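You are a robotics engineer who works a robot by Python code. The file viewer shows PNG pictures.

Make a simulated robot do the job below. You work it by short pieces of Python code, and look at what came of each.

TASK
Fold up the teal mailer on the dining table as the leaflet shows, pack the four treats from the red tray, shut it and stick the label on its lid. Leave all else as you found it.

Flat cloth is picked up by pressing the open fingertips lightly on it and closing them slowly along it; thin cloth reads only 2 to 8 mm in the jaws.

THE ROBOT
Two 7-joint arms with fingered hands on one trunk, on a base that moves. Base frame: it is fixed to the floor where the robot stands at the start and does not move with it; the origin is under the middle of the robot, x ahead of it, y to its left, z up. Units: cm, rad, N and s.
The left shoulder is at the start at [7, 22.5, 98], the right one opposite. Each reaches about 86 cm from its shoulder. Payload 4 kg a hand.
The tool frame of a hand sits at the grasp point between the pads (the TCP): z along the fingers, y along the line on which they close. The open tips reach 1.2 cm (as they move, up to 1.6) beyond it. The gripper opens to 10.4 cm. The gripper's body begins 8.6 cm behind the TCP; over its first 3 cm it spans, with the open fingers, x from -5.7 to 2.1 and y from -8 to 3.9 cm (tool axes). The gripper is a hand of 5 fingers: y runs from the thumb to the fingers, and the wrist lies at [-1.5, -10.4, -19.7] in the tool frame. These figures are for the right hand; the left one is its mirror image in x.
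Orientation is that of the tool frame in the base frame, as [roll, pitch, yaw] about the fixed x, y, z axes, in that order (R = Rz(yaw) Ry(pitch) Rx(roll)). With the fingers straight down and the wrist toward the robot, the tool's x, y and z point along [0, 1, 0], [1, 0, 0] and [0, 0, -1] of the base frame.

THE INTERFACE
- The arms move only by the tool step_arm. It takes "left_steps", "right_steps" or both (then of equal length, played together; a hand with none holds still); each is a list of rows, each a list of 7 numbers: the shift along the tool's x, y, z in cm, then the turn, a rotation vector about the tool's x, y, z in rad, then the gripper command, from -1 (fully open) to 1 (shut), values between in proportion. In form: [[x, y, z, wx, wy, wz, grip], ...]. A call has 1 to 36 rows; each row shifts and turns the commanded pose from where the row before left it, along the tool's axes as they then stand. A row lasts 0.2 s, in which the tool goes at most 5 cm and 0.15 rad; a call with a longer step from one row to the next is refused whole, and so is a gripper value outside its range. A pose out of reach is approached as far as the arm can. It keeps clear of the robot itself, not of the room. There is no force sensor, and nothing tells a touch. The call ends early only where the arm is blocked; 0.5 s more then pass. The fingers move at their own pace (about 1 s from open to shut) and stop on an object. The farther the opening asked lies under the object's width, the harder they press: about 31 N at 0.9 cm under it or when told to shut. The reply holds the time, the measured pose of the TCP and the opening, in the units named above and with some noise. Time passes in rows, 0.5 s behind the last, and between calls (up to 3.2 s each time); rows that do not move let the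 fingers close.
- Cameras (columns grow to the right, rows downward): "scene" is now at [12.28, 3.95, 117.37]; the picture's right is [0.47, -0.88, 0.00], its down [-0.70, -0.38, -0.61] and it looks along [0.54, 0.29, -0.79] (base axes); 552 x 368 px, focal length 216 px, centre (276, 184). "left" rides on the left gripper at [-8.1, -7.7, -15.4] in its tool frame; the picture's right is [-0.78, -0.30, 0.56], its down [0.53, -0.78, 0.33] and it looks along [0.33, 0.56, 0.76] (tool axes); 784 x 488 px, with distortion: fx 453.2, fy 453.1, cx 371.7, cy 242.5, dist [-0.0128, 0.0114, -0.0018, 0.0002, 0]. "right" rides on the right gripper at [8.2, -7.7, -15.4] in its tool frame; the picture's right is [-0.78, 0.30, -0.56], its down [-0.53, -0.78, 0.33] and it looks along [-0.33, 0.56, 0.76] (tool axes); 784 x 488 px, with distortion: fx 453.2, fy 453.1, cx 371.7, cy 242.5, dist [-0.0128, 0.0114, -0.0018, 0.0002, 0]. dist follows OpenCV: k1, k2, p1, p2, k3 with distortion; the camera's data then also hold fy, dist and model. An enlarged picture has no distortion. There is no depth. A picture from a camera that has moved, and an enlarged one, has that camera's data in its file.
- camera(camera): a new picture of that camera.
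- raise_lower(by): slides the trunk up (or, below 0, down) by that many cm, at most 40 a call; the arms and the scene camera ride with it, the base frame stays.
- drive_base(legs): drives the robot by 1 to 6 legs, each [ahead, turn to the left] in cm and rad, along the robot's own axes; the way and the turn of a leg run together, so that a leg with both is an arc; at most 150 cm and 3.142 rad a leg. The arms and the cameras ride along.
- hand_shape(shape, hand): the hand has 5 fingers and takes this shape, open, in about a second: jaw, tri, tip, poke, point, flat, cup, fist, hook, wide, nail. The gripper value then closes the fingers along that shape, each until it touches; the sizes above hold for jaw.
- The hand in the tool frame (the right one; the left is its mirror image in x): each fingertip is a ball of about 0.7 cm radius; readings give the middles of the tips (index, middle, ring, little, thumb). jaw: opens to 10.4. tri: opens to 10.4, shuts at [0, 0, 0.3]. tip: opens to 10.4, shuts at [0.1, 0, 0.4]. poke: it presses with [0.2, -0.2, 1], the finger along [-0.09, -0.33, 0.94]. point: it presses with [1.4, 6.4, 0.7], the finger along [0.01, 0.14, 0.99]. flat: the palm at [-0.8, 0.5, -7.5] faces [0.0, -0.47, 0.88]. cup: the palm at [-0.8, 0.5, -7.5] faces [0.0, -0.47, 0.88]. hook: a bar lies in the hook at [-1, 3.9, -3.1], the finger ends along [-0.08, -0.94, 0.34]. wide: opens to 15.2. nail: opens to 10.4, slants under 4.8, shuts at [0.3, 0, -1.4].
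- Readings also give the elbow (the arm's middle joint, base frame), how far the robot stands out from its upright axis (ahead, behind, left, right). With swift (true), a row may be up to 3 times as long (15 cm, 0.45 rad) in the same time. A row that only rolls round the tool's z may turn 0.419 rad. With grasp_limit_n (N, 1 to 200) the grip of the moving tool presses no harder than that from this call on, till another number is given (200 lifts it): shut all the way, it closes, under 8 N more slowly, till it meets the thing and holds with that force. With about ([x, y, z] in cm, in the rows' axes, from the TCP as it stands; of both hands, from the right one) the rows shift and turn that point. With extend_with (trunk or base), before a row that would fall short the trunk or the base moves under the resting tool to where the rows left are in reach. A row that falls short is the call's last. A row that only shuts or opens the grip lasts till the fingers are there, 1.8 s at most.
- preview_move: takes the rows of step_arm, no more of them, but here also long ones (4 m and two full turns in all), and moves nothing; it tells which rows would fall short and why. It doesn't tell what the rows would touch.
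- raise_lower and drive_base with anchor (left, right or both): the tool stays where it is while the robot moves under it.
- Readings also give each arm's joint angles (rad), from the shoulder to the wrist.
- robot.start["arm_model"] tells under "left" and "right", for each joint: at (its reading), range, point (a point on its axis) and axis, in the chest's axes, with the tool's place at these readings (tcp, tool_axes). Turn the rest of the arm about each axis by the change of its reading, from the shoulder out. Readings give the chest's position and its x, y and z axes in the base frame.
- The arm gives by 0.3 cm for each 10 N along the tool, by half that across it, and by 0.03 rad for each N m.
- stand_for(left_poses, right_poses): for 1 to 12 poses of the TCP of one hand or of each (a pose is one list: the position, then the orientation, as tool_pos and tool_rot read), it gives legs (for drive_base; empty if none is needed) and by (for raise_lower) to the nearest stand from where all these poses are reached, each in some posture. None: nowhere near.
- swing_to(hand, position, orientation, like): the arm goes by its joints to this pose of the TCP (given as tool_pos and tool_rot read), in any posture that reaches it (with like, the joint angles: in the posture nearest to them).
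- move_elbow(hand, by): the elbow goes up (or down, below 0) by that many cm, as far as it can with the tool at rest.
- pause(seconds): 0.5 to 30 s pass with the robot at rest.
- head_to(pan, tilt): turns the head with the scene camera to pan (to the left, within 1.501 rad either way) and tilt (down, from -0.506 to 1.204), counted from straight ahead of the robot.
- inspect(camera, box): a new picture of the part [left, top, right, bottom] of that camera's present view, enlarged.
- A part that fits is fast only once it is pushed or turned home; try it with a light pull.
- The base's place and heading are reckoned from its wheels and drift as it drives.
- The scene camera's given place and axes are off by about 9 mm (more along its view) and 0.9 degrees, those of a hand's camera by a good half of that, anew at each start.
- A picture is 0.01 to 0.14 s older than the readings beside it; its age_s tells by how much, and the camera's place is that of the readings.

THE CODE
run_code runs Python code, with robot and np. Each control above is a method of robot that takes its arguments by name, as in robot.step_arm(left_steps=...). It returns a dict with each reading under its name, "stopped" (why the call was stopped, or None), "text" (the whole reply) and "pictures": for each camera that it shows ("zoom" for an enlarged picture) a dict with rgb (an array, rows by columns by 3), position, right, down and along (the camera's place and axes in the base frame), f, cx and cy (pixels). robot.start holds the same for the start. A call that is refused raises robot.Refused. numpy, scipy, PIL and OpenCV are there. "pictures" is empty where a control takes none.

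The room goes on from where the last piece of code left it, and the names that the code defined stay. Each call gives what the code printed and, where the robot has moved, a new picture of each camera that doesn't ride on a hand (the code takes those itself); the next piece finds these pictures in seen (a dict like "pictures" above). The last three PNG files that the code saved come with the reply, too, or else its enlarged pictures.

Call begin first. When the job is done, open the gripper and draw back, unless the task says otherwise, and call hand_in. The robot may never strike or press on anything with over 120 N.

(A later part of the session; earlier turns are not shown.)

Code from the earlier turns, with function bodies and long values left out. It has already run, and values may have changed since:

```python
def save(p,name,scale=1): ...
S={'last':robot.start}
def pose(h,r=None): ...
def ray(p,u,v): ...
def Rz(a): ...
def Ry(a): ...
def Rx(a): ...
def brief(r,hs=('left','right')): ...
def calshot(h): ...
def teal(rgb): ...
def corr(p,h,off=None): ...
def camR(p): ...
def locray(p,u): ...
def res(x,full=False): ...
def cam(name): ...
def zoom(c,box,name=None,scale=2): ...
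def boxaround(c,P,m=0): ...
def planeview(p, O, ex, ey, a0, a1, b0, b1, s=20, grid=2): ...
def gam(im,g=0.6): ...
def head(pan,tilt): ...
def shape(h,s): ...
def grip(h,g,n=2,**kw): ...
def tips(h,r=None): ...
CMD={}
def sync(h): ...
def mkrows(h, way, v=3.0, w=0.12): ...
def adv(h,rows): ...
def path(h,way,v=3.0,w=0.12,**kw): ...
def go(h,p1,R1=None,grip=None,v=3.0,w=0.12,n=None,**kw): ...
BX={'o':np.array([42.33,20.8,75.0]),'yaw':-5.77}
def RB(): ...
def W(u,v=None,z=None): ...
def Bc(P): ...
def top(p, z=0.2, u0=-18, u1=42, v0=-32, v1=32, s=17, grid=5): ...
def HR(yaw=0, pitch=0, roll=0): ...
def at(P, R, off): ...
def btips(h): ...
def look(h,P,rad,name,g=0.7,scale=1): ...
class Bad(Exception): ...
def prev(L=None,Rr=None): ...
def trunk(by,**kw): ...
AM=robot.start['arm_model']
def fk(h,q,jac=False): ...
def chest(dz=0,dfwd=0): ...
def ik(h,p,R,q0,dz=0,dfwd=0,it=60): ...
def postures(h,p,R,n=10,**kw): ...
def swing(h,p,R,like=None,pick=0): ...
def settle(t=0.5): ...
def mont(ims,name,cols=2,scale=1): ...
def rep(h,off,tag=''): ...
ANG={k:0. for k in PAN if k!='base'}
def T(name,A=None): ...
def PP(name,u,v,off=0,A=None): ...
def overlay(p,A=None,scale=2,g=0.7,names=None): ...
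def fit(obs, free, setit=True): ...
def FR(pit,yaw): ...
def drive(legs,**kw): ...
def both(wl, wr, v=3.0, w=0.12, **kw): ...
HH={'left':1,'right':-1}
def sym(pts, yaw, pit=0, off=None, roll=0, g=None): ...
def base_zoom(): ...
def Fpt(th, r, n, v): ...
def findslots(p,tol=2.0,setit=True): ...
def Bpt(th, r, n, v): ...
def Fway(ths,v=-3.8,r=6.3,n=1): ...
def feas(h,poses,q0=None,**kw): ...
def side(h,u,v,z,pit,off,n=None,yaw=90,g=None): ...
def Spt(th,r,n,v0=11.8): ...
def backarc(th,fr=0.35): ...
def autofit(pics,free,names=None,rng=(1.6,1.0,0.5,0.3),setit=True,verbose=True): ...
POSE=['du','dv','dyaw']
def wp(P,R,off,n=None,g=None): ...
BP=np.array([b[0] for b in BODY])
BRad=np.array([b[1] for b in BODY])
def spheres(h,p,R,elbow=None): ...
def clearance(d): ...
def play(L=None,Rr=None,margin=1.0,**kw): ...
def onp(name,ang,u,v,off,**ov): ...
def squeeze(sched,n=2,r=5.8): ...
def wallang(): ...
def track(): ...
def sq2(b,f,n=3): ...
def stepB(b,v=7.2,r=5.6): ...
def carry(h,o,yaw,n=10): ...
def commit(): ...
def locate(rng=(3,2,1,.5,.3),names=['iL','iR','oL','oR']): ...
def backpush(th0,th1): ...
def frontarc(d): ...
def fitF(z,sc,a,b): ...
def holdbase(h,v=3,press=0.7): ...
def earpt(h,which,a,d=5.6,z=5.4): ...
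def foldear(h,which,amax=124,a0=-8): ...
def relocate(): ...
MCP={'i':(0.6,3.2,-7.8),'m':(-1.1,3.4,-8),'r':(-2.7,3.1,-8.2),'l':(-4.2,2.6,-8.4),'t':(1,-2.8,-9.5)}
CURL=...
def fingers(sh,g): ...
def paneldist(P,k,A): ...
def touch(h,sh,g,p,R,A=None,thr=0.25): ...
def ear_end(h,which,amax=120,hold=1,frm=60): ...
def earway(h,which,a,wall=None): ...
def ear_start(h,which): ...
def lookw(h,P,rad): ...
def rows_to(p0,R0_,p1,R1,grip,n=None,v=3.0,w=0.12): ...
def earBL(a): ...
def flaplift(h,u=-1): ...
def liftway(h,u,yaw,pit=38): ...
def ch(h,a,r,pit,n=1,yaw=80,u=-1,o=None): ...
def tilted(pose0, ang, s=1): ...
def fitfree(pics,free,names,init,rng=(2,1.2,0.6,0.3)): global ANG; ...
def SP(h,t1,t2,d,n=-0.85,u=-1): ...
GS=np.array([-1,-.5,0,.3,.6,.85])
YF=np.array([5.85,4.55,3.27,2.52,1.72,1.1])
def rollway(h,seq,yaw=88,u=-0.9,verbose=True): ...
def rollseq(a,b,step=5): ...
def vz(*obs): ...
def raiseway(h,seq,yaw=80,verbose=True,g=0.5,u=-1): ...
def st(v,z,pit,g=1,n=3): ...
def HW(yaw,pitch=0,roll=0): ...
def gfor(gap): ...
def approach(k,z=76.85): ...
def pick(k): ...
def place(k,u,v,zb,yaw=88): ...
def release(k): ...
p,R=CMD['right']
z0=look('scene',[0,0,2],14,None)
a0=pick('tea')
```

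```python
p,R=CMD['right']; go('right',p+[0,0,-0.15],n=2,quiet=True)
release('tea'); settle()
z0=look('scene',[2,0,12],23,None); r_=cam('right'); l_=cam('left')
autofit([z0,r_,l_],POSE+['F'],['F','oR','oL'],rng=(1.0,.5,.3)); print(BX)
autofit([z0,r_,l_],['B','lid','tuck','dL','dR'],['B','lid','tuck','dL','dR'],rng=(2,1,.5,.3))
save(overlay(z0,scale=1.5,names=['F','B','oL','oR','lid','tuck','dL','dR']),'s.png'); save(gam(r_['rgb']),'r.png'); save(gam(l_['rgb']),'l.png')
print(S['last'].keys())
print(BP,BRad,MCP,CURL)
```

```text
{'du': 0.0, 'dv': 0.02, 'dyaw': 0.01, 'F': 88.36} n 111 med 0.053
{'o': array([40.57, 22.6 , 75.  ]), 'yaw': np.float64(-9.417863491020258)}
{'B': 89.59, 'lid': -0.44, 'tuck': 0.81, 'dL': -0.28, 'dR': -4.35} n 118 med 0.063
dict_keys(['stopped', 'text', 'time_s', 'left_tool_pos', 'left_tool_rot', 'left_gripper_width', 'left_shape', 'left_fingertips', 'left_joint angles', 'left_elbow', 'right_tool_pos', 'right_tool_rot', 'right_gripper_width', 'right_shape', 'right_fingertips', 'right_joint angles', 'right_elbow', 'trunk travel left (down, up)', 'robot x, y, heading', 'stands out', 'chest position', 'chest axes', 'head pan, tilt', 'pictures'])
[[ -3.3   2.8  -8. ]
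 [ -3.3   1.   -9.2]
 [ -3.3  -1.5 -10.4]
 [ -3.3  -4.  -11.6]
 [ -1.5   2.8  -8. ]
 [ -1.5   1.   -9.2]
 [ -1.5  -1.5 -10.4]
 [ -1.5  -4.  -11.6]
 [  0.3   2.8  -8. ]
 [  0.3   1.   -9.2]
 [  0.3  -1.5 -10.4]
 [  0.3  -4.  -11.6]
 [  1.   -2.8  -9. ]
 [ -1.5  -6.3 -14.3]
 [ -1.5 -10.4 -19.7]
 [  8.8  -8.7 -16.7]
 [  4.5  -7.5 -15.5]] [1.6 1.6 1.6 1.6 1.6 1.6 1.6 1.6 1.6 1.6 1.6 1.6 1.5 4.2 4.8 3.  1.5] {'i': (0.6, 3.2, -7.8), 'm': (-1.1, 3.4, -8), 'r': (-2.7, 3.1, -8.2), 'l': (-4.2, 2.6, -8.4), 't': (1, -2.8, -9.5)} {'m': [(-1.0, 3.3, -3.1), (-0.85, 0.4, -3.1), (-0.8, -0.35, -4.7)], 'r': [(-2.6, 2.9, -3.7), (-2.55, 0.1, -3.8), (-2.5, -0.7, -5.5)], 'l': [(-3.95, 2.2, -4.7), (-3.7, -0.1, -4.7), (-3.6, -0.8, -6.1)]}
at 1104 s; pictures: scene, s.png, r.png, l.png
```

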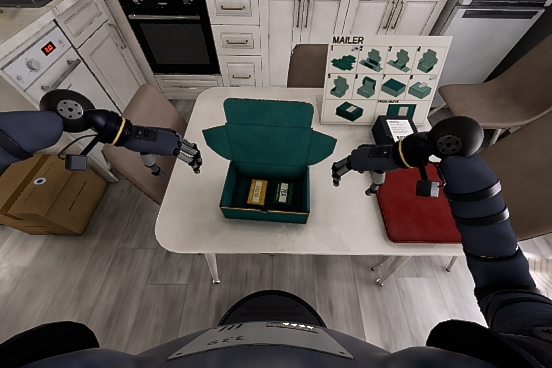

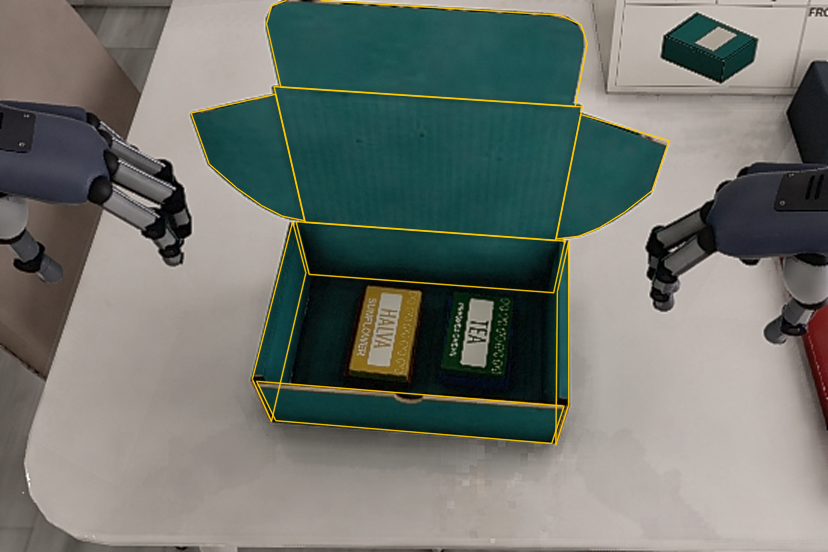

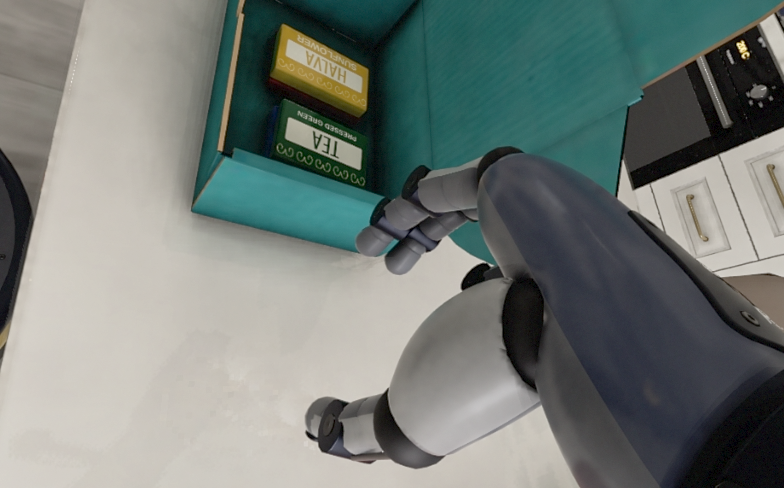

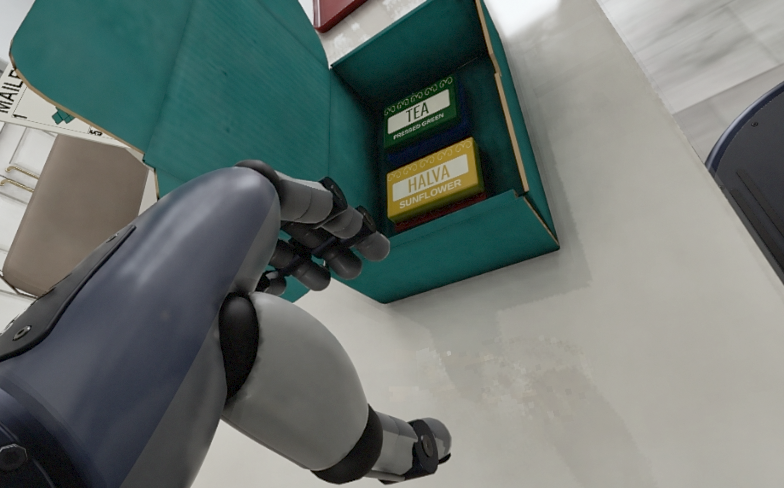

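```python
ANG.update(B=88.5,lid=0.7,tuck=0,dL=0,dR=0,F=88)
print(S['last']['trunk travel left (down, up)'],S['last']['chest position'],S['last']['robot x, y, heading'],np.round(AM['right']['range'],2).tolist())
def tuckway(v0,seq,yaw=0,r=5.4,verbose=True):
    way=[]
    for ph,tt,pit,n in seq:
        A=dict(ANG,lid=ph,tuck=tt); P=PP('tuck',30.7+r,v0,0,A); w=wp(P,HR(yaw,pit),[0,0,0.35],n); way.append(w)
        if verbose: print(ph,tt,P,touch('right','tip',0.85,w[0],w[1],A,thr=0.4))
    return way
seqT=[(0.7,0,10,None),(5,8,18,2),(8,20,28,2),(7,35,40,2),(5,50,51,2),(3,65,61,2),(2,80,71,2),(1.5,92,78,2),(1.5,102,83,2)]
way=tuckway(-6,seqT)
feas('right',[w[:2] for w in way])
```

```text
[-65.9, 28.1] [-6.05, 25.03, 116.35] [-6.3, 24.91, -0.072] [[-1.15, 2.97], [-0.4, 2.57], [-2.57, 2.57], [0.03, 2.51], [-2.86, 2.86], [-2.01, 2.01], [-3.0, 3.0]]
0.7 0 [ 8.24 -6.   28.5 ] ['tuck:itip 0.2', 'tuck:ttip 0.3']
5 8 [ 5.97 -6.   28.36] ['tuck:itip 0.2', 'tuck:ttip 0.3']
8 20 [ 3.85 -6.   27.83] ['tuck:itip 0.2', 'tuck:ttip 0.3']
7 35 [ 3.01 -6.   27.13] ['tuck:itip 0.2', 'tuck:ttip 0.3']
5 50 [ 2.7  -6.   26.28] ['tuck:itip 0.2', 'tuck:ttip 0.3']
3 65 [ 2.61 -6.   25.25] ['tuck:itip 0.2', 'tuck:ttip 0.3']
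2 80 [ 2.5  -6.   23.99] ['tuck:itip 0.2', 'tuck:ttip 0.3']
1.5 92 [ 2.56 -6.   22.91] ['tuck:itip 0.2', 'tuck:ttip 0.3']
1.5 102 [ 2.68 -6.   21.97] ['tuck:itip 0.2', 'tuck:ttip 0.3']
   r [ 0.67 -0.15 -0.44  2.16 -2.86  1.97  3.  ] err 36.2 margin 0.0 elbow [-16.27 -19.41  17.08]
   r [ 0.51 -0.13 -0.52  2.38 -2.86  1.88  3.  ] err 42.0 margin 0.0 elbow [-20.48 -20.04  13.82]
   r [ 0.23 -0.21 -0.57  2.51 -2.86  1.69  3.  ] err 48.6 margin 0.0 elbow [-29.12 -18.22  10.58]
   r [-0.15 -0.4  -0.6   2.51 -2.86  1.36  3.  ] err 54.1 margin 0.0 elbow [-41.45 -13.39  11.51]
   r [-0.69 -0.4  -0.48  2.44 -2.86  0.49  2.14] err 26.5 margin 0.0 elbow [-56.24 -14.93  17.04]
   r [-0.57 -0.4  -0.39  2.3  -2.81  0.18  1.99] err 16.9 margin 0.0 elbow [-53.08 -14.79  14.96]
   r [ 0.04  0.22 -0.88  2.17 -1.47 -0.99  1.23] err 0.0 margin 0.34 elbow [-34.14 -32.48   8.91]
   r [ 0.13  0.32 -1.    2.07 -1.63 -1.11  1.46] err 0.0 margin 0.44 elbow [-31.27 -35.29   9.94]
   r [ 0.18  0.36 -1.06  1.98 -1.73 -1.18  1.59] err 0.0 margin 0.53 elbow [-29.82 -36.22  10.51]
at 1104 s; pictures: none, as the robot has not moved
```

```python
def trace(h,way,dz=0,dfwd=0,verbose=False,n=8):
    best=None
    for q,m,el in postures(h,way[0][0],way[0][1],n=n,dz=dz,dfwd=dfwd):
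        mm=m; ee=0; qs=[q]; els=[el]
        for w in way[1:]:
            q,e,m2,el=ik(h,w[0],w[1],q,dz=dz,dfwd=dfwd,it=25); mm=min(mm,m2); ee=max(ee,e); qs.append(q); els.append(el)
        if best is None or (ee<0.5,mm)>(best[0]<0.5,best[1]): best=(ee,mm,qs,els)
    return best
for dz in (0,8,16):
  for v0,yaw in ((-7,0),(-7,12)):
    way=tuckway(v0,seqT,yaw=yaw,verbose=False); b_=trace('right',way,dz=dz)
    print(dz,v0,yaw,None if b_ is None else (round(b_[0],1),round(b_[1],2),b_[2][0],b_[2][-1],b_[3][0],b_[3][-1]))
print(S['last']['right_joint angles'])
```

```text
0 -7 0 (np.float64(0.0), np.float64(0.01), array([ 1.7 ,  0.54, -1.55,  2.03,  0.89, -1.6 ,  1.56]), array([ 0.16,  0.38, -1.03,  2.  , -1.74, -1.16,  1.61]), array([ -7.02, -39.51,  45.17]), array([-30.47, -36.96,  10.59]))
0 -7 12 (np.float64(0.0), np.float64(0.06), array([ 1.56,  0.62, -1.39,  2.06,  0.85, -1.51,  1.29]), array([ 0.17,  0.52, -1.02,  2.06, -1.71, -1.01,  1.79]), array([ -7.84, -41.83,  41.34]), array([-29.98, -41.39,  12.51]))
8 -7 0 (np.float64(0.0), np.float64(0.15), array([ 1.3 ,  0.52, -1.37,  2.04,  0.56, -1.68,  1.45]), array([ 0.17,  0.38, -1.12,  1.75, -1.83, -1.29,  1.84]), array([ -7.58, -39.15,  41.79]), array([-30.36, -36.86,  18.58]))
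8 -7 12 (np.float64(0.0), np.float64(0.16), array([ 1.17,  0.58, -1.22,  2.07,  0.56, -1.54,  1.18]), array([ 0.22,  0.52, -1.18,  1.81, -1.82, -1.19,  2.01]), array([ -9.37, -41.14,  38.92]), array([-28.8 , -41.13,  20.71]))
16 -7 0 (np.float64(0.0), np.float64(0.34), array([ 0.94,  0.48, -1.21,  1.98,  0.25, -1.63,  1.3 ]), array([ 0.19,  0.31, -1.2 ,  1.44, -1.89, -1.43,  2.06]), array([-11.57, -38.29,  40.05]), array([-29.84, -34.8 ,  26.12]))
16 -7 12 (np.float64(0.0), np.float64(0.3), array([ 0.89,  0.55, -1.15,  2.01,  0.32, -1.45,  1.1 ]), array([ 0.26,  0.45, -1.3 ,  1.5 , -1.88, -1.35,  2.21]), array([-12.91, -40.6 ,  39.77]), array([-27.8 , -38.76,  27.97]))
[0.286, 0.67, -0.115, 2.155, -1.913, 1.637, 2.681]
at 1104 s; pictures: none, as the robot has not moved
```

```python
trunk(12)
print(Bc(CMD['left'][0]),Bc(CMD['right'][0]),S['last']['chest position'])
path('right',[(W(-6,-30,33),HR(50,10))],quiet=True)
shape('right','tip'); grip('right',0.3)
way=tuckway(-7,seqT,yaw=0,verbose=False); b_=trace('right',way); print(b_[:2],b_[2][0])
p1,R1=W(-3,-30,35),HR(20,12)
q1,e,m,el=ik('right',p1,R1,b_[2][0]); print(q1,e,m,el,S['last']['right_joint angles'])
```

```text
chest [-5.96, 25.0, 128.49] None
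[-3.09 21.77 28.14] [ -2.45 -21.99  26.6 ] [-5.96, 25.0, 128.49]
(np.float64(5.35564958840998e-14), np.float64(0.2557511800090868)) [ 1.    0.47 -1.16  2.02  0.32 -1.71  1.27]
[ 0.65  1.74 -0.77  2.51  0.89 -0.75  0.93] 0.8024299655558556 0.0 [-35.62 -59.73  57.51] [-0.049, 0.712, 0.471, 2.367, -1.768, 1.602, 2.831]
at 1110 s; pictures: scene
```

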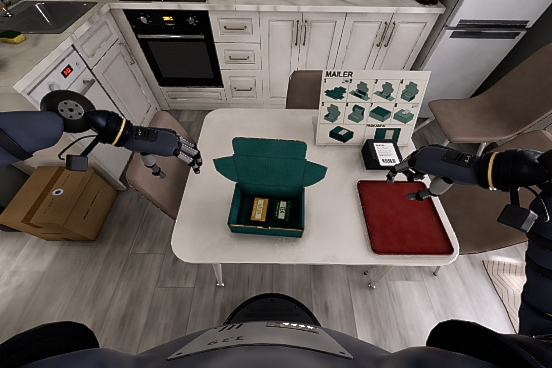

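```python
path('right',[(W(5,-29,39),HR(50,15))],quiet=True)
p1,R1=W(7,-24,39),HR(10,15)
q1,e,m,el=ik('right',p1,R1,b_[2][0]); print(q1,e,m,el,S['last']['right_joint angles'])
if e<0.3: swing('right',p1,R1,like=q1)
```

```text
[ 1.04  1.14 -0.9   2.3   0.78 -1.33  0.99] 1.8202241076109967e-14 0.20900356699029476 [-20.94 -54.9   46.85] [0.428, 0.775, 0.148, 2.04, -1.778, 1.553, 2.848]
right None [  6.93 -23.9   39.01] [1.033, 1.133, -0.88, 2.306, 0.782, -1.34, 0.984] [-21.04 -54.95  46.64]
at 1116 s; pictures: scene
```

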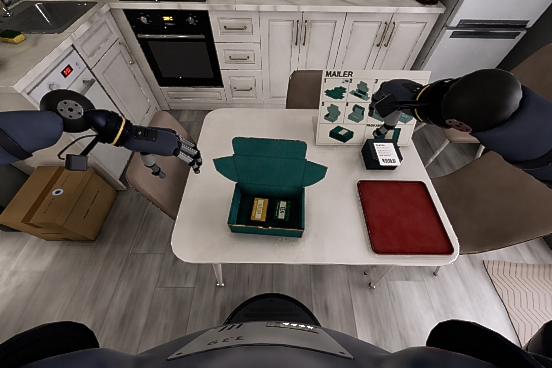

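```python
z0=look('scene',[4,0,15],21,None); l_=cam('left')
autofit([z0,l_],POSE,['F','oR','oL'],rng=(1.0,.5,.3)); print(BX)
autofit([z0,l_],['lid','tuck'],['B','lid','tuck','dL','dR'],rng=(1.5,.8,.4))
Pp=PP('tuck',36.1,-6.5,0); print(Pp)
R=HR(0,10); p=at(Pp,R,[0,0,0.35])
path('right',[(p+[0,0,8],R)],quiet=True); path('right',[(p+R@np.array([0,0,-4]),R),(p,R,None,4)]); settle()
a=look('right',Pp,6,None); l_=look('left',[7,-3,25],9,None)
save(overlay(a,scale=1,names=['tuck','lid']),'r.png'); save(overlay(l_,scale=1,names=['tuck','lid']),'l.png')
```

```text
{'du': -0.02, 'dv': -0.02, 'dyaw': 0.13} n 116 med 0.078
{'o': array([40.54, 22.58, 75.  ]), 'yaw': np.float64(-9.286830830232612)}
{'lid': 0.7, 'tuck': 1.79} n 168 med 0.121
[ 8.07 -6.5  28.49]
r [ 8.08 -6.6  28.92] err [ 0.06 -0.1   0.08] rot [-0.1  0.1 -0.2] w 3.56 t 1119.7
at 1120 s; pictures: scene, r.png, l.png
```

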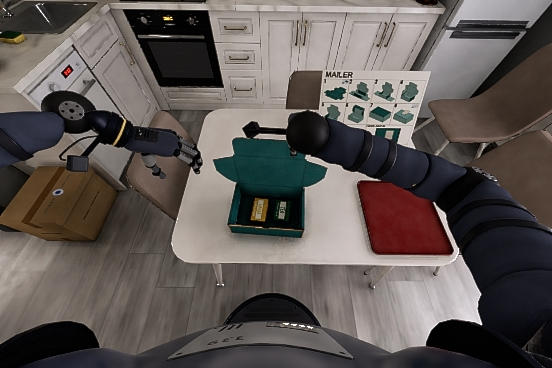

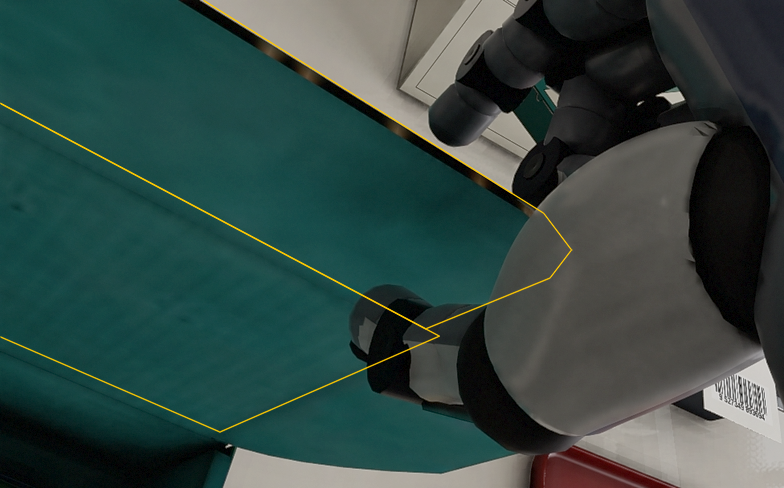

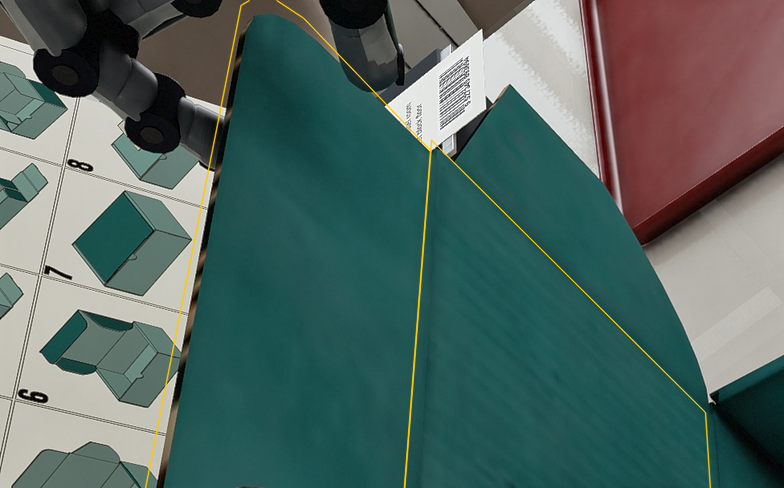

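```python
def uz(*obs):
    A=np.zeros((2,2));bb=np.zeros(2)
    for p,c,r in obs:
        o_,d=ray(p,c,r); o_=Bc(o_)[[0,2]]; d=(RB().T@d)[[0,2]]; d=d/np.linalg.norm(d); M=np.eye(2)-np.outer(d,d); A+=M; bb+=M@o_
    return np.linalg.solve(A,bb)
print('tuck crease',uz((a,200,226),(l_,429,300)),'top',uz((a,330,80),(l_,197,290)))
lb=look('left',[7.8,0,8],7,None); rb=look('right',[7.8,-3,8],7,None); sb=look('scene',[7.8,0,15],14,None)
mont([overlay(lb,scale=1,names=['B','lid']),overlay(rb,scale=1,names=['B','lid'])],'m.png',2); save(overlay(sb,scale=2,names=['B','lid','tuck']),'s.png')
print(Bc(a['position']),Bc(l_['position']),Bc(sb['position']))
```

```text
tuck crease [ 7.76 23.09] top [ 8.55 29.77]
[-2.47  1.2  43.  ] [-13.15  28.41  43.14] [-33.49  -4.72  72.56]
at 1120 s; pictures: m.png, s.png
```

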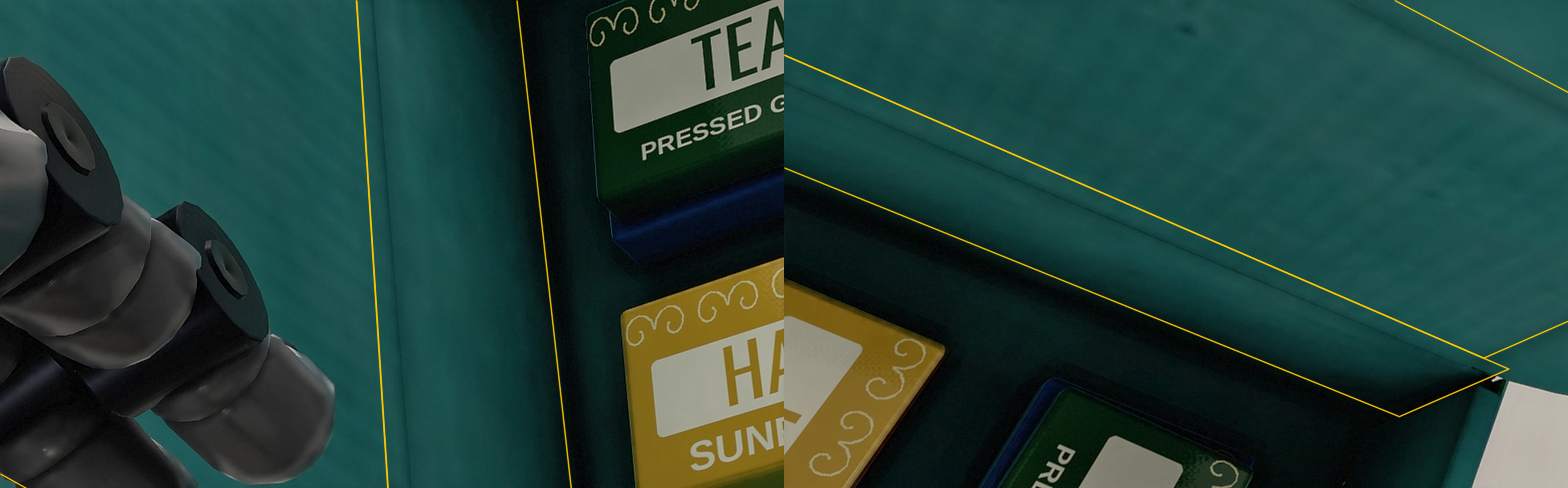

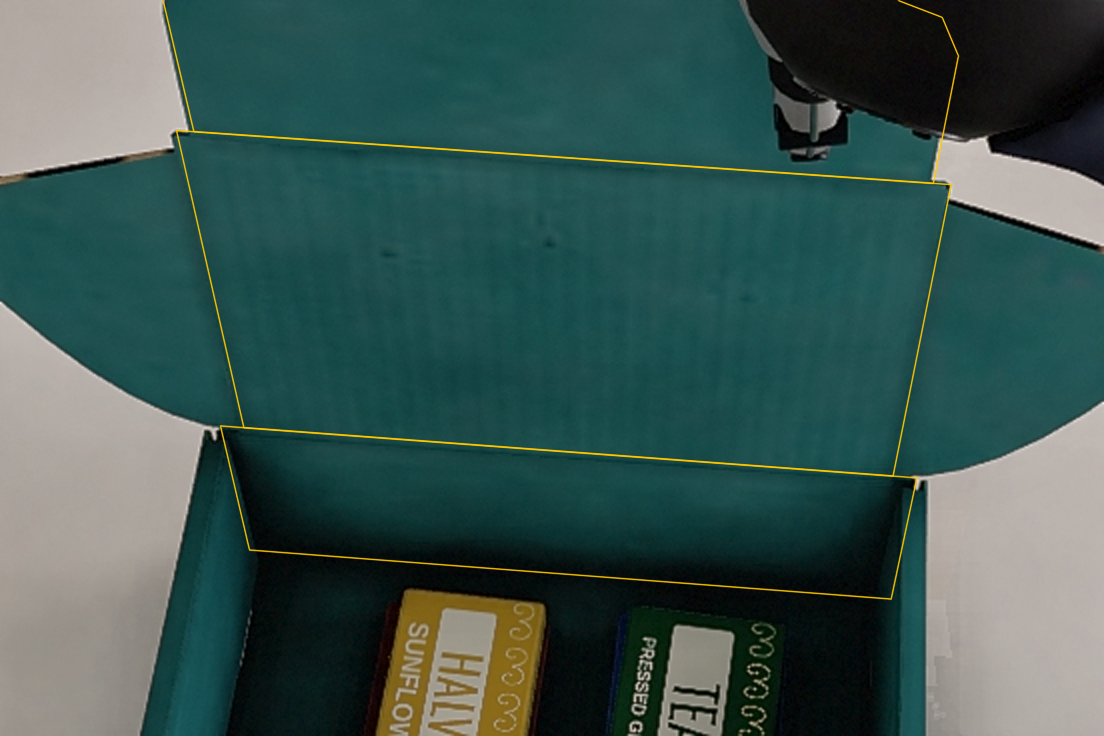

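```python
ANG.update(lid=0.7,tuck=0)
grip('right',1,n=4,grasp_limit_n=10)
way=tuckway(-6.5,seqT,yaw=0,r=5.45,verbose=False)
dz=np.array([0,0,-0.1]); way=[(w[0]+dz,)+w[1:] for w in way]
path('right',way[1:5]); settle()
l_=look('left',[4,0,20],14,None); sb=look('scene',[4,0,15],18,None)
ANG.update(lid=5,tuck=50)
autofit([sb,l_],['lid','tuck'],['lid','tuck','dL','dR'],rng=(1.5,.8,.4))
N3=['B','lid','tuck','F','dL','dR']
save(overlay(l_,scale=1,names=N3),'l.png'); save(overlay(sb,scale=1.4,names=N3),'s.png')
```

```text
r [ 2.03 -6.24 26.77] err [-0.36  0.26  0.34] rot [ 0.5 -0.1  0.2] w 0.0 t 1124.7
{'lid': 7.3, 'tuck': 48.31} n 20 med 0.157
at 1125 s; pictures: scene, l.png, s.png
```

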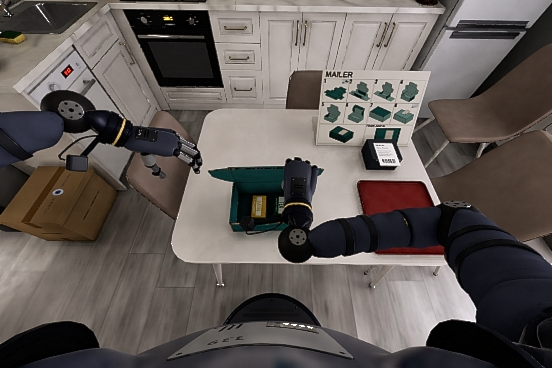

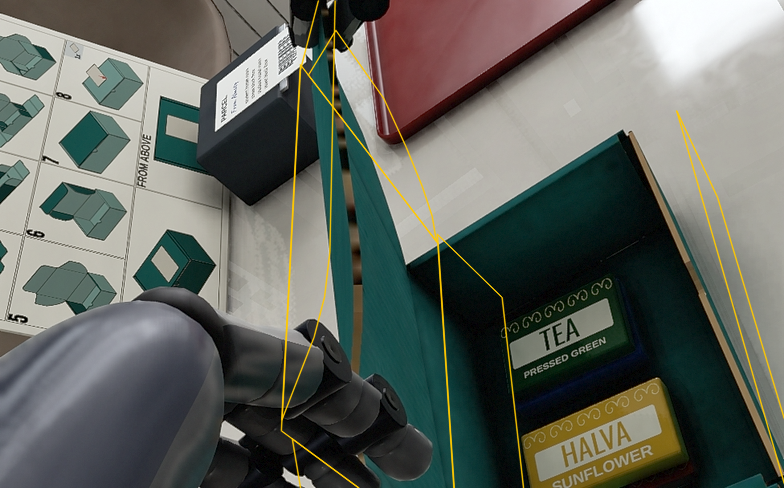

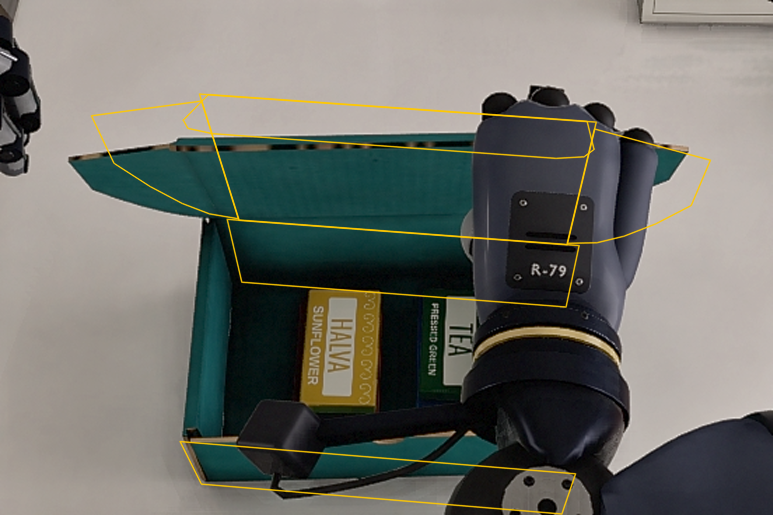

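```python
ob=[(sb,1.4,'lid',30.7,11,178,140),(sb,1.4,'dL',27.6,17.9,69,160),(sb,1.4,'dL',22.2,17.9,92,187),(sb,1.4,'dR',27.6,-17.9,688,148),(sb,1.4,'oL',7.9,19.95,203,219),(sb,1.4,'oL',-7.75,19.95,183,440),(sb,1.4,'oL',-7.75,12.15,202,483),
    (l_,1,'oR',7.9,-19.95,407,264),(l_,1,'oR',-7.75,-19.95,622,130)]
fit(ob,['du','dv','dyaw','dp','dr','dz','lid'],setit=False)
fit(ob,['du','dv','dyaw','lid'],setit=False)
lf=cam('left'); rf=cam('right'); save(gam(lf['rgb']),'l.png'); save(gam(rf['rgb']),'r.png'); print(btips('right')[[0,4]])
```

```text
{'du': 1.4, 'dv': 0.4, 'dyaw': 6.5, 'dp': -0.2, 'dr': 0.1, 'dz': -0.1, 'lid': 18.5} res 2.0
{'du': 1.4, 'dv': 0.4, 'dyaw': 6.4, 'lid': 18.8} res 2.4
[[ 2.73 -5.76 26.71]
 [ 1.82 -6.1  25.89]]
at 1125 s; pictures: l.png, r.png
```

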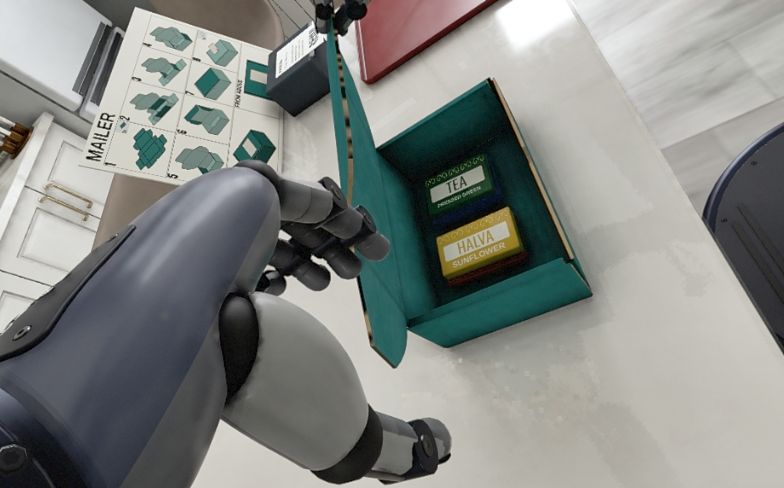

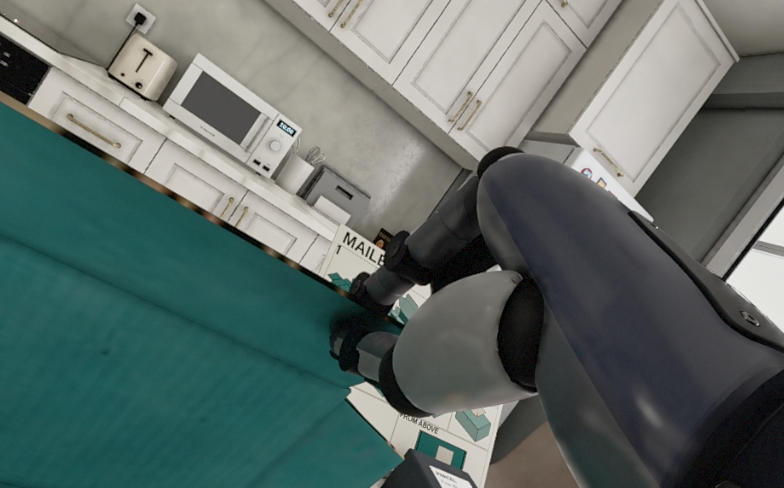

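```python
BX['o']=W(1.4,0.4,0); BX['yaw']+=6.4; ANG.update(lid=18.8,tuck=22)
Pn=Bc(pose('right')[0]+pose('right')[1]@np.array([0,0,0.35])); print('pinch',Pn,PP('tuck',36.15,-6.5,0))
shape('left','jaw'); grip('left',0.1)
R=HR(-88,0,10); p=W(-3.5,11.8,5.6); print(Bc(p+R@np.array([0,0,-10])),touch('left','jaw',0.1,p,R,thr=1.5))
wl=[(W(-6,16,17),R),(p+R@np.array([0,0,-6]),R),(p,R)]
rows=mkrows('left',wl); print(len(rows),{k:v for k,v in clearance({'left':rows}).items() if v[0]<8},prev(L=rows))
```

```text
pinch [ 0.28 -6.79 26.51] [ 0.05 -6.5  26.64]
[-5.24 11.74 15.45] []
10 {} []
at 1128 s; pictures: scene
```

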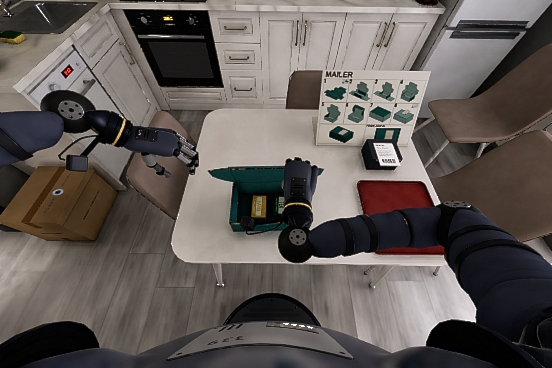

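```python
path('left',wl,quiet=True); settle()
grip('left',1,n=4,grasp_limit_n=18); settle()
print(S['last']['left_gripper_width'],btips('left')[[0,1,2,4]].ravel())
l_=cam('left'); sb=look('scene',[2,0,13],19,None)
autofit([sb,l_],POSE+['lid'],['F','oL','oR','dL','dR'],rng=(1.2,.6,.3)); print(BX)
save(overlay(l_,scale=1,names=N3+['oL']),'l.png'); save(overlay(sb,scale=1.4,names=N3+['oL']),'s.png')
```

```text
0.21 [-4.14 10.87  4.83 -2.51 10.83  5.29 -0.87 10.91  5.8  -3.66 12.74  5.14]
{'du': 0.17, 'dv': 0.05, 'dyaw': 0.02, 'lid': 18.3} n 75 med 0.064
{'o': array([42.16, 22.79, 75.  ]), 'yaw': np.float64(-2.8648601703707093)}
at 1135 s; pictures: scene, l.png, s.png
```

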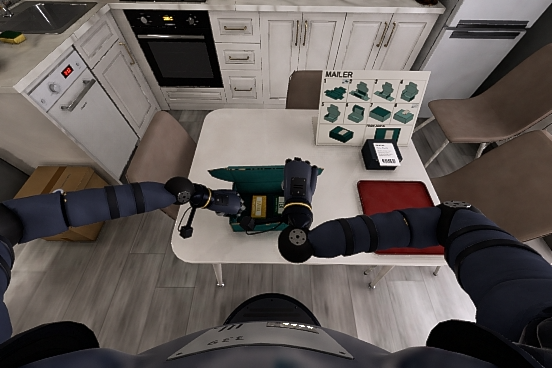

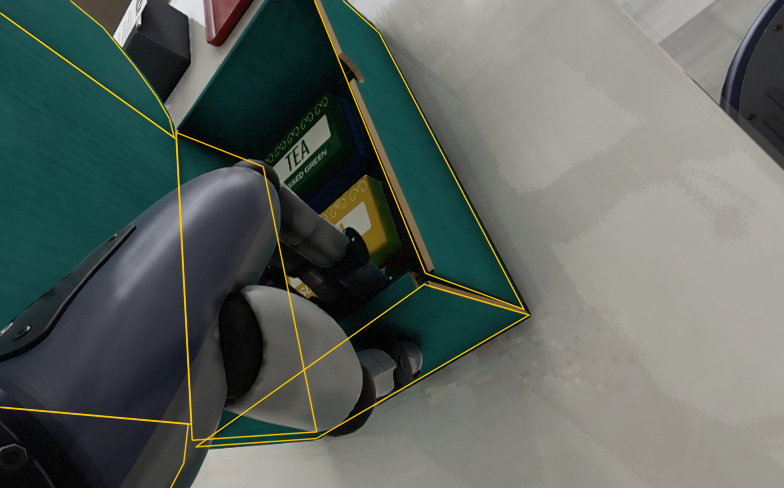

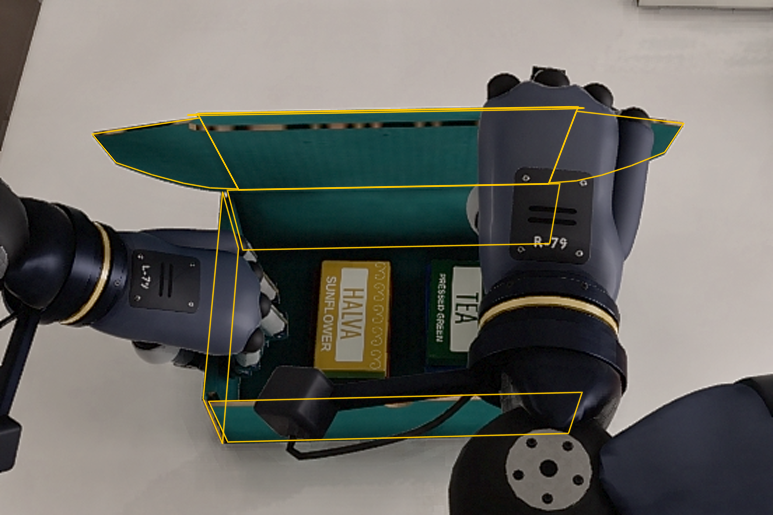

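```python
seq2=[(14,35,53,3),(10,50,58,3),(6,65,65,3),(3.5,80,73,3)]
way=tuckway(-6.8,seq2,yaw=-6,r=5.4,verbose=False); way=[(w[0]+dz,)+w[1:] for w in way]
path('right',way); settle()
sb=look('scene',[2,0,14],19,None); r_=cam('right'); l_=cam('left')
ANG.update(lid=3.5,tuck=80)
save(overlay(sb,scale=1.4,names=N3+['oL']),'s.png'); save(overlay(r_,scale=1,names=N3),'r.png'); save(overlay(l_,scale=1,names=N3),'l.png')
```

```text
r [ 1.73 -6.56 24.13] err [-0.03  0.21  0.29] rot [ 0.2 -0.4  0.5] w 0.0 t 1137.7
at 1138 s; pictures: scene, s.png, r.png, l.png
```

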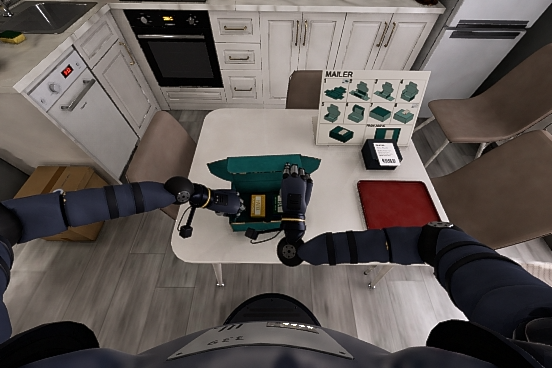

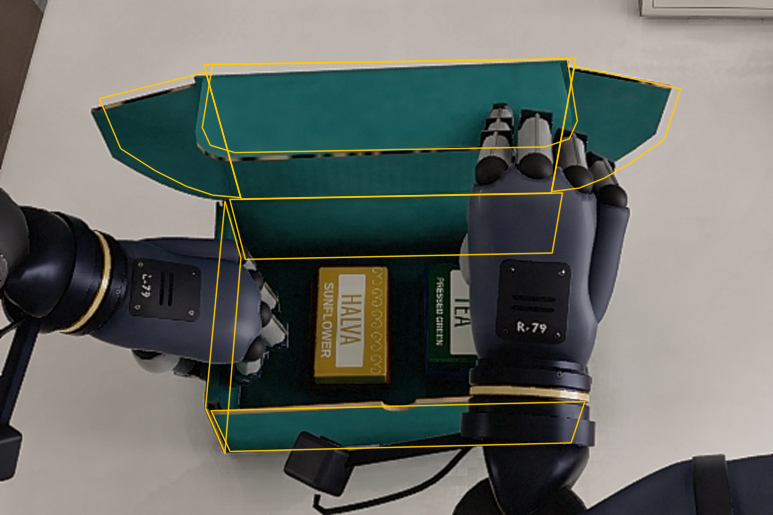

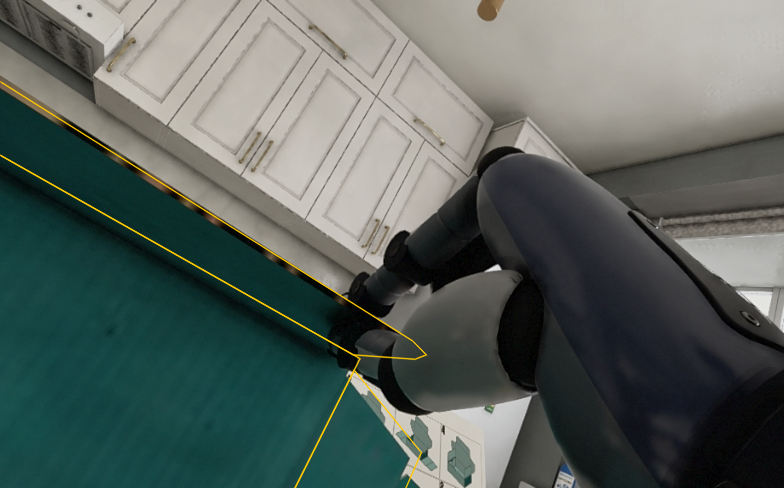

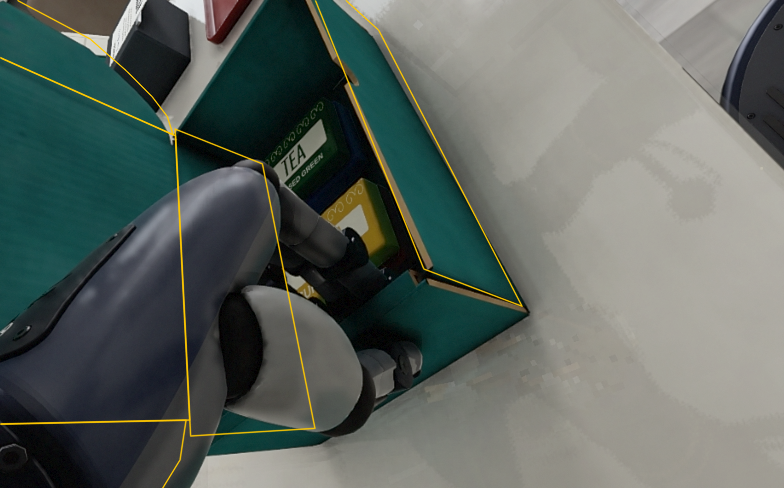

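```python
seq2=[(2,92,80,3),(1.5,101,85,3)]
way=tuckway(-6.6,seq2,yaw=-6,r=5.4,verbose=False); way=[(w[0]+dz,)+w[1:] for w in way]
path('right',way); settle()
sb0=look('scene',[2,0,14],19,None)
seq2=[(1.5,85,78,2),(1.5,68,68,3)]
way=tuckway(-6.6,seq2,yaw=-6,r=5.4,verbose=False); way=[(w[0]+dz,)+w[1:] for w in way]
path('right',way); settle(); grip('right',0.3,n=3,grasp_limit_n=25); settle()
p,R=CMD['right']; go('right',p+R@np.array([0,0,-5]),v=2); settle()
sb=look('scene',[2,0,14],19,None); r_=cam('right'); l_=cam('left')
ANG.update(lid=1.5,tuck=101); im0=overlay(sb0,scale=1.4,names=N3)
ANG.update(lid=2,tuck=66)
autofit([sb,l_,r_],POSE+['lid','tuck'],['F','oL','oR','dL','dR','tuck'],rng=(1.2,.6,.3)); print(BX)
mont([im0,overlay(sb,scale=1.4,names=N3+['oL'])],'s.png',2); save(overlay(r_,scale=1,names=N3),'r.png')
```

```text
r [ 2.33 -6.65 22.2 ] err [ 0.02 -0.08  0.2 ] rot [ 0.3 -0.3  0.4] w 0.0 t 1139.8
r [ 2.68 -6.66 25.18] err [ 0.06 -0.09  0.03] rot [-0.2 -0.1  0.2] w 0.0 t 1141.7
r [-1.93 -6.11 27.08] err [ 0.05 -0.03  0.06] rot [-0.3 -0.2  0.1] w 3.64 t 1145.6
{'du': 0.42, 'dv': 0.3, 'dyaw': 1.81, 'lid': 4.97, 'tuck': 66.7} n 148 med 0.052
{'o': array([42.6 , 23.07, 75.  ]), 'yaw': np.float64(-1.05451953268097)}
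at 1146 s; pictures: scene, s.png, r.png
```

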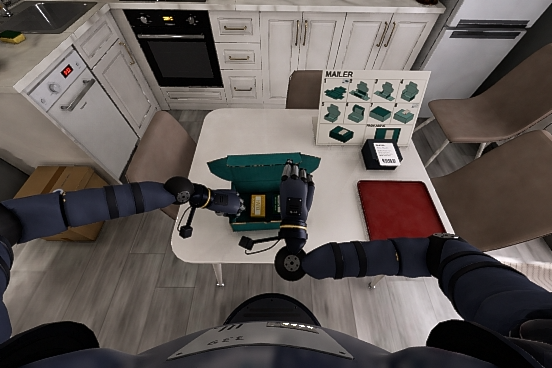

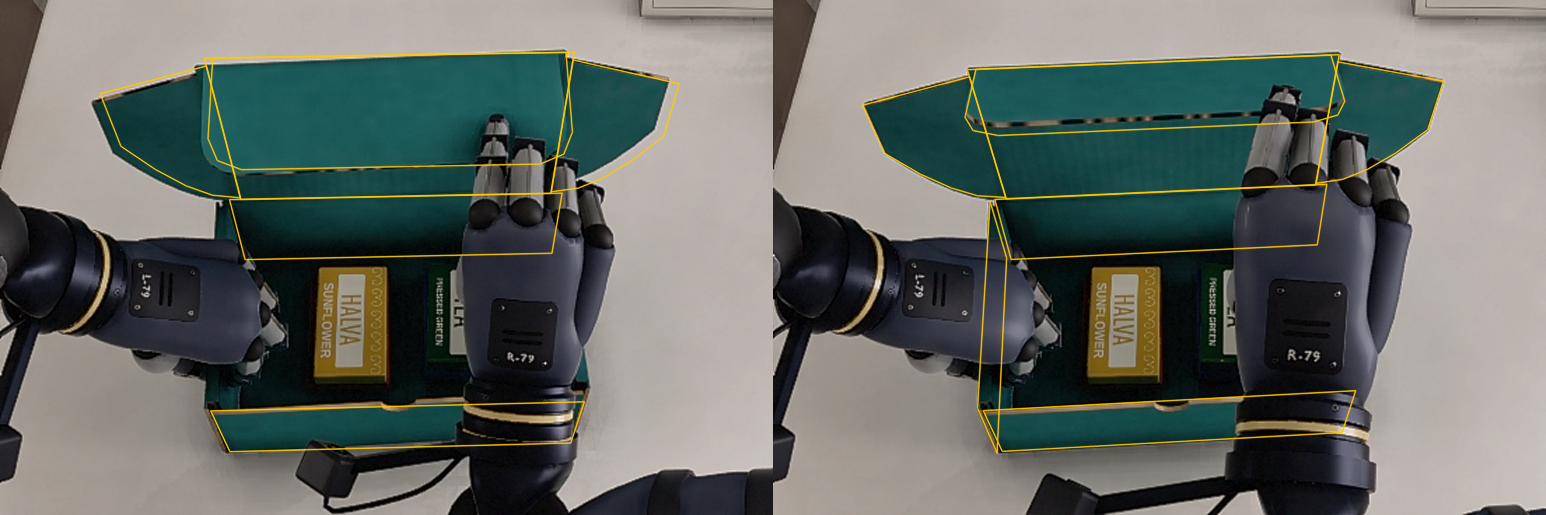

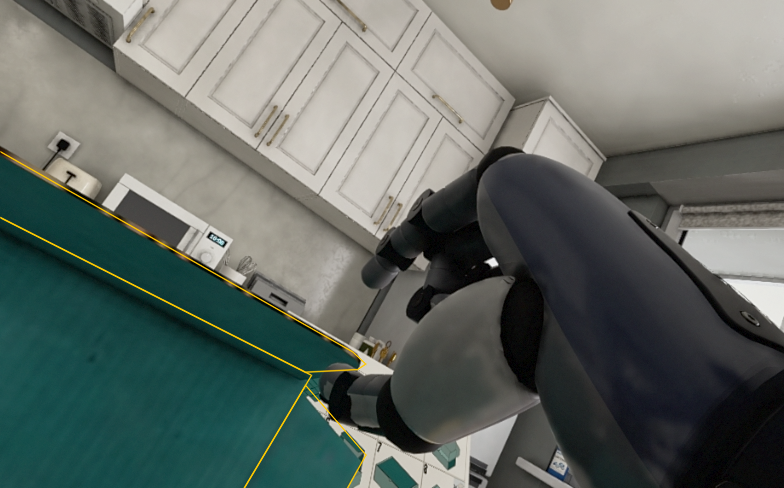

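```python
ANG.update(tuck=63)
def dustwp(h,ph,th,s,r,n=-0.85,yaw=20,pit=0,roll=15,g=0,nr=None,verbose=False):
    S_=HH[h]; k='dL' if h=='left' else 'dR'; A=dict(ANG,lid=ph,**{k:th}); P=PP(k,15.7+s,S_*(11+r),n,A)
    R=HR(-S_*yaw,pit,-S_*roll); off=np.array([-S_*0.6,np.interp(g,GS,YF),0.35]); w=wp(P,R,off,nr,g)
    if verbose: print(ph,th,P,touch(h,'jaw',g,w[0],w[1],A,thr=0.6))
    return w
seqD=[(5,0,-2.5,None),(5,0,-0.85,3),(10,10,-.85,2),(14,22,-.85,2),(15,35,-.85,2),(11,50,-.85,2),(8,65,-.85,2),(6,80,-.85,2),(5,95,-.85,2)]
way=[dustwp('right',ph,th,7.2,5.3,n,nr=nr,verbose=True) for ph,th,n,nr in seqD]
top_=(way[0][0]+[0,0,9],way[0][1],0)
feas('right',[(W(-4,-14,31),HR(0,40)),top_[:2]]+[w[:2] for w in way])
```

```text
5 0 [ 10.01 -16.3   15.44] []
5 0 [  8.37 -16.3   15.34] ['dR:itip -0.0', 'dR:mtip 0.6']
10 10 [  6.81 -16.37  15.21] ['dR:itip -0.0']
14 22 [  5.23 -16.23  14.87] ['dR:itip -0.0']
15 35 [  4.   -15.83  14.55] ['dR:itip -0.0']
11 50 [  3.3  -15.06  14.62] ['dR:itip -0.0']
8 65 [  2.73 -14.01  14.75] ['dR:itip 0.0']
6 80 [  2.34 -12.76  14.88] ['dR:itip 0.0']
5 95 [  2.17 -11.38  14.96] ['dR:itip 0.0']
   r [ 0.11  0.6  -0.75  2.51 -0.52 -1.26  0.93] err 0.0 margin 0.0 elbow [-39.24 -39.32  25.78]
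   r [ 0.81  0.79 -0.84  1.75  1.1  -1.09  0.4 ] err 0.0 margin 0.76 elbow [-25.57 -45.14  37.83]
   r [ 0.67  0.73 -0.86  1.62  1.02 -0.92  0.3 ] err 0.0 margin 0.89 elbow [-27.15 -43.56  34.3 ]
   r [ 0.63  0.77 -0.85  1.69  1.   -0.92  0.34] err 0.0 margin 0.82 elbow [-28.34 -44.31  34.23]
   r [ 0.6   0.8  -0.85  1.75  0.98 -0.91  0.37] err 0.0 margin 0.77 elbow [-29.45 -45.07  34.34]
   r [ 0.56  0.83 -0.85  1.8   0.95 -0.9   0.41] err 0.0 margin 0.71 elbow [-30.51 -45.69  34.39]
   r [ 0.54  0.84 -0.86  1.84  0.92 -0.89  0.44] err 0.0 margin 0.67 elbow [-31.22 -45.98  34.32]
   r [ 0.53  0.84 -0.86  1.87  0.89 -0.9   0.48] err 0.0 margin 0.64 elbow [-31.36 -45.94  34.18]
   r [ 0.53  0.83 -0.87  1.9   0.85 -0.91  0.52] err 0.0 margin 0.62 elbow [-31.27 -45.7   33.92]
   r [ 0.53  0.81 -0.89  1.92  0.82 -0.93  0.56] err 0.0 margin 0.6 elbow [-30.97 -45.23  33.55]
   r [ 0.54  0.78 -0.9   1.93  0.78 -0.95  0.6 ] err 0.0 margin 0.59 elbow [-30.46 -44.56  33.08]
at 1146 s; pictures: none, as the robot has not moved
```

```python
grip('left',1,n=2,grasp_limit_n=30)
path('right',[(W(-1.5,-12,31),HR(0,55)),(W(5,-18,31),HR(15,20,8))],quiet=True)
shape('right','jaw'); grip('right',0)
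path('right',[top_,way[0]],v=2.5); settle()
sb=look('scene',[2,0,14],20,None); r_=cam('right'); l_=cam('left')
autofit([sb,l_,r_],POSE+['lid','dR'],['F','oL','oR','dL','dR'],rng=(1.2,.6,.3)); print(BX)
save(overlay(sb,scale=1.4,names=N3+['oL']),'s.png'); save(overlay(r_,scale=1,names=N3),'r.png')
```

```text
r [  7.4  -18.08  15.56] err [ 0.23 -0.03 -0.06] rot [-0. -0. -0.] w 5.2 t 1153.7
{'du': 0.02, 'dv': 0.02, 'dyaw': 0.29, 'lid': 4.66, 'dR': -0.68} n 179 med 0.063
{'o': array([42.62, 23.09, 75.  ]), 'yaw': np.float64(-0.767841914004089)}
at 1154 s; pictures: scene, s.png, r.png
```

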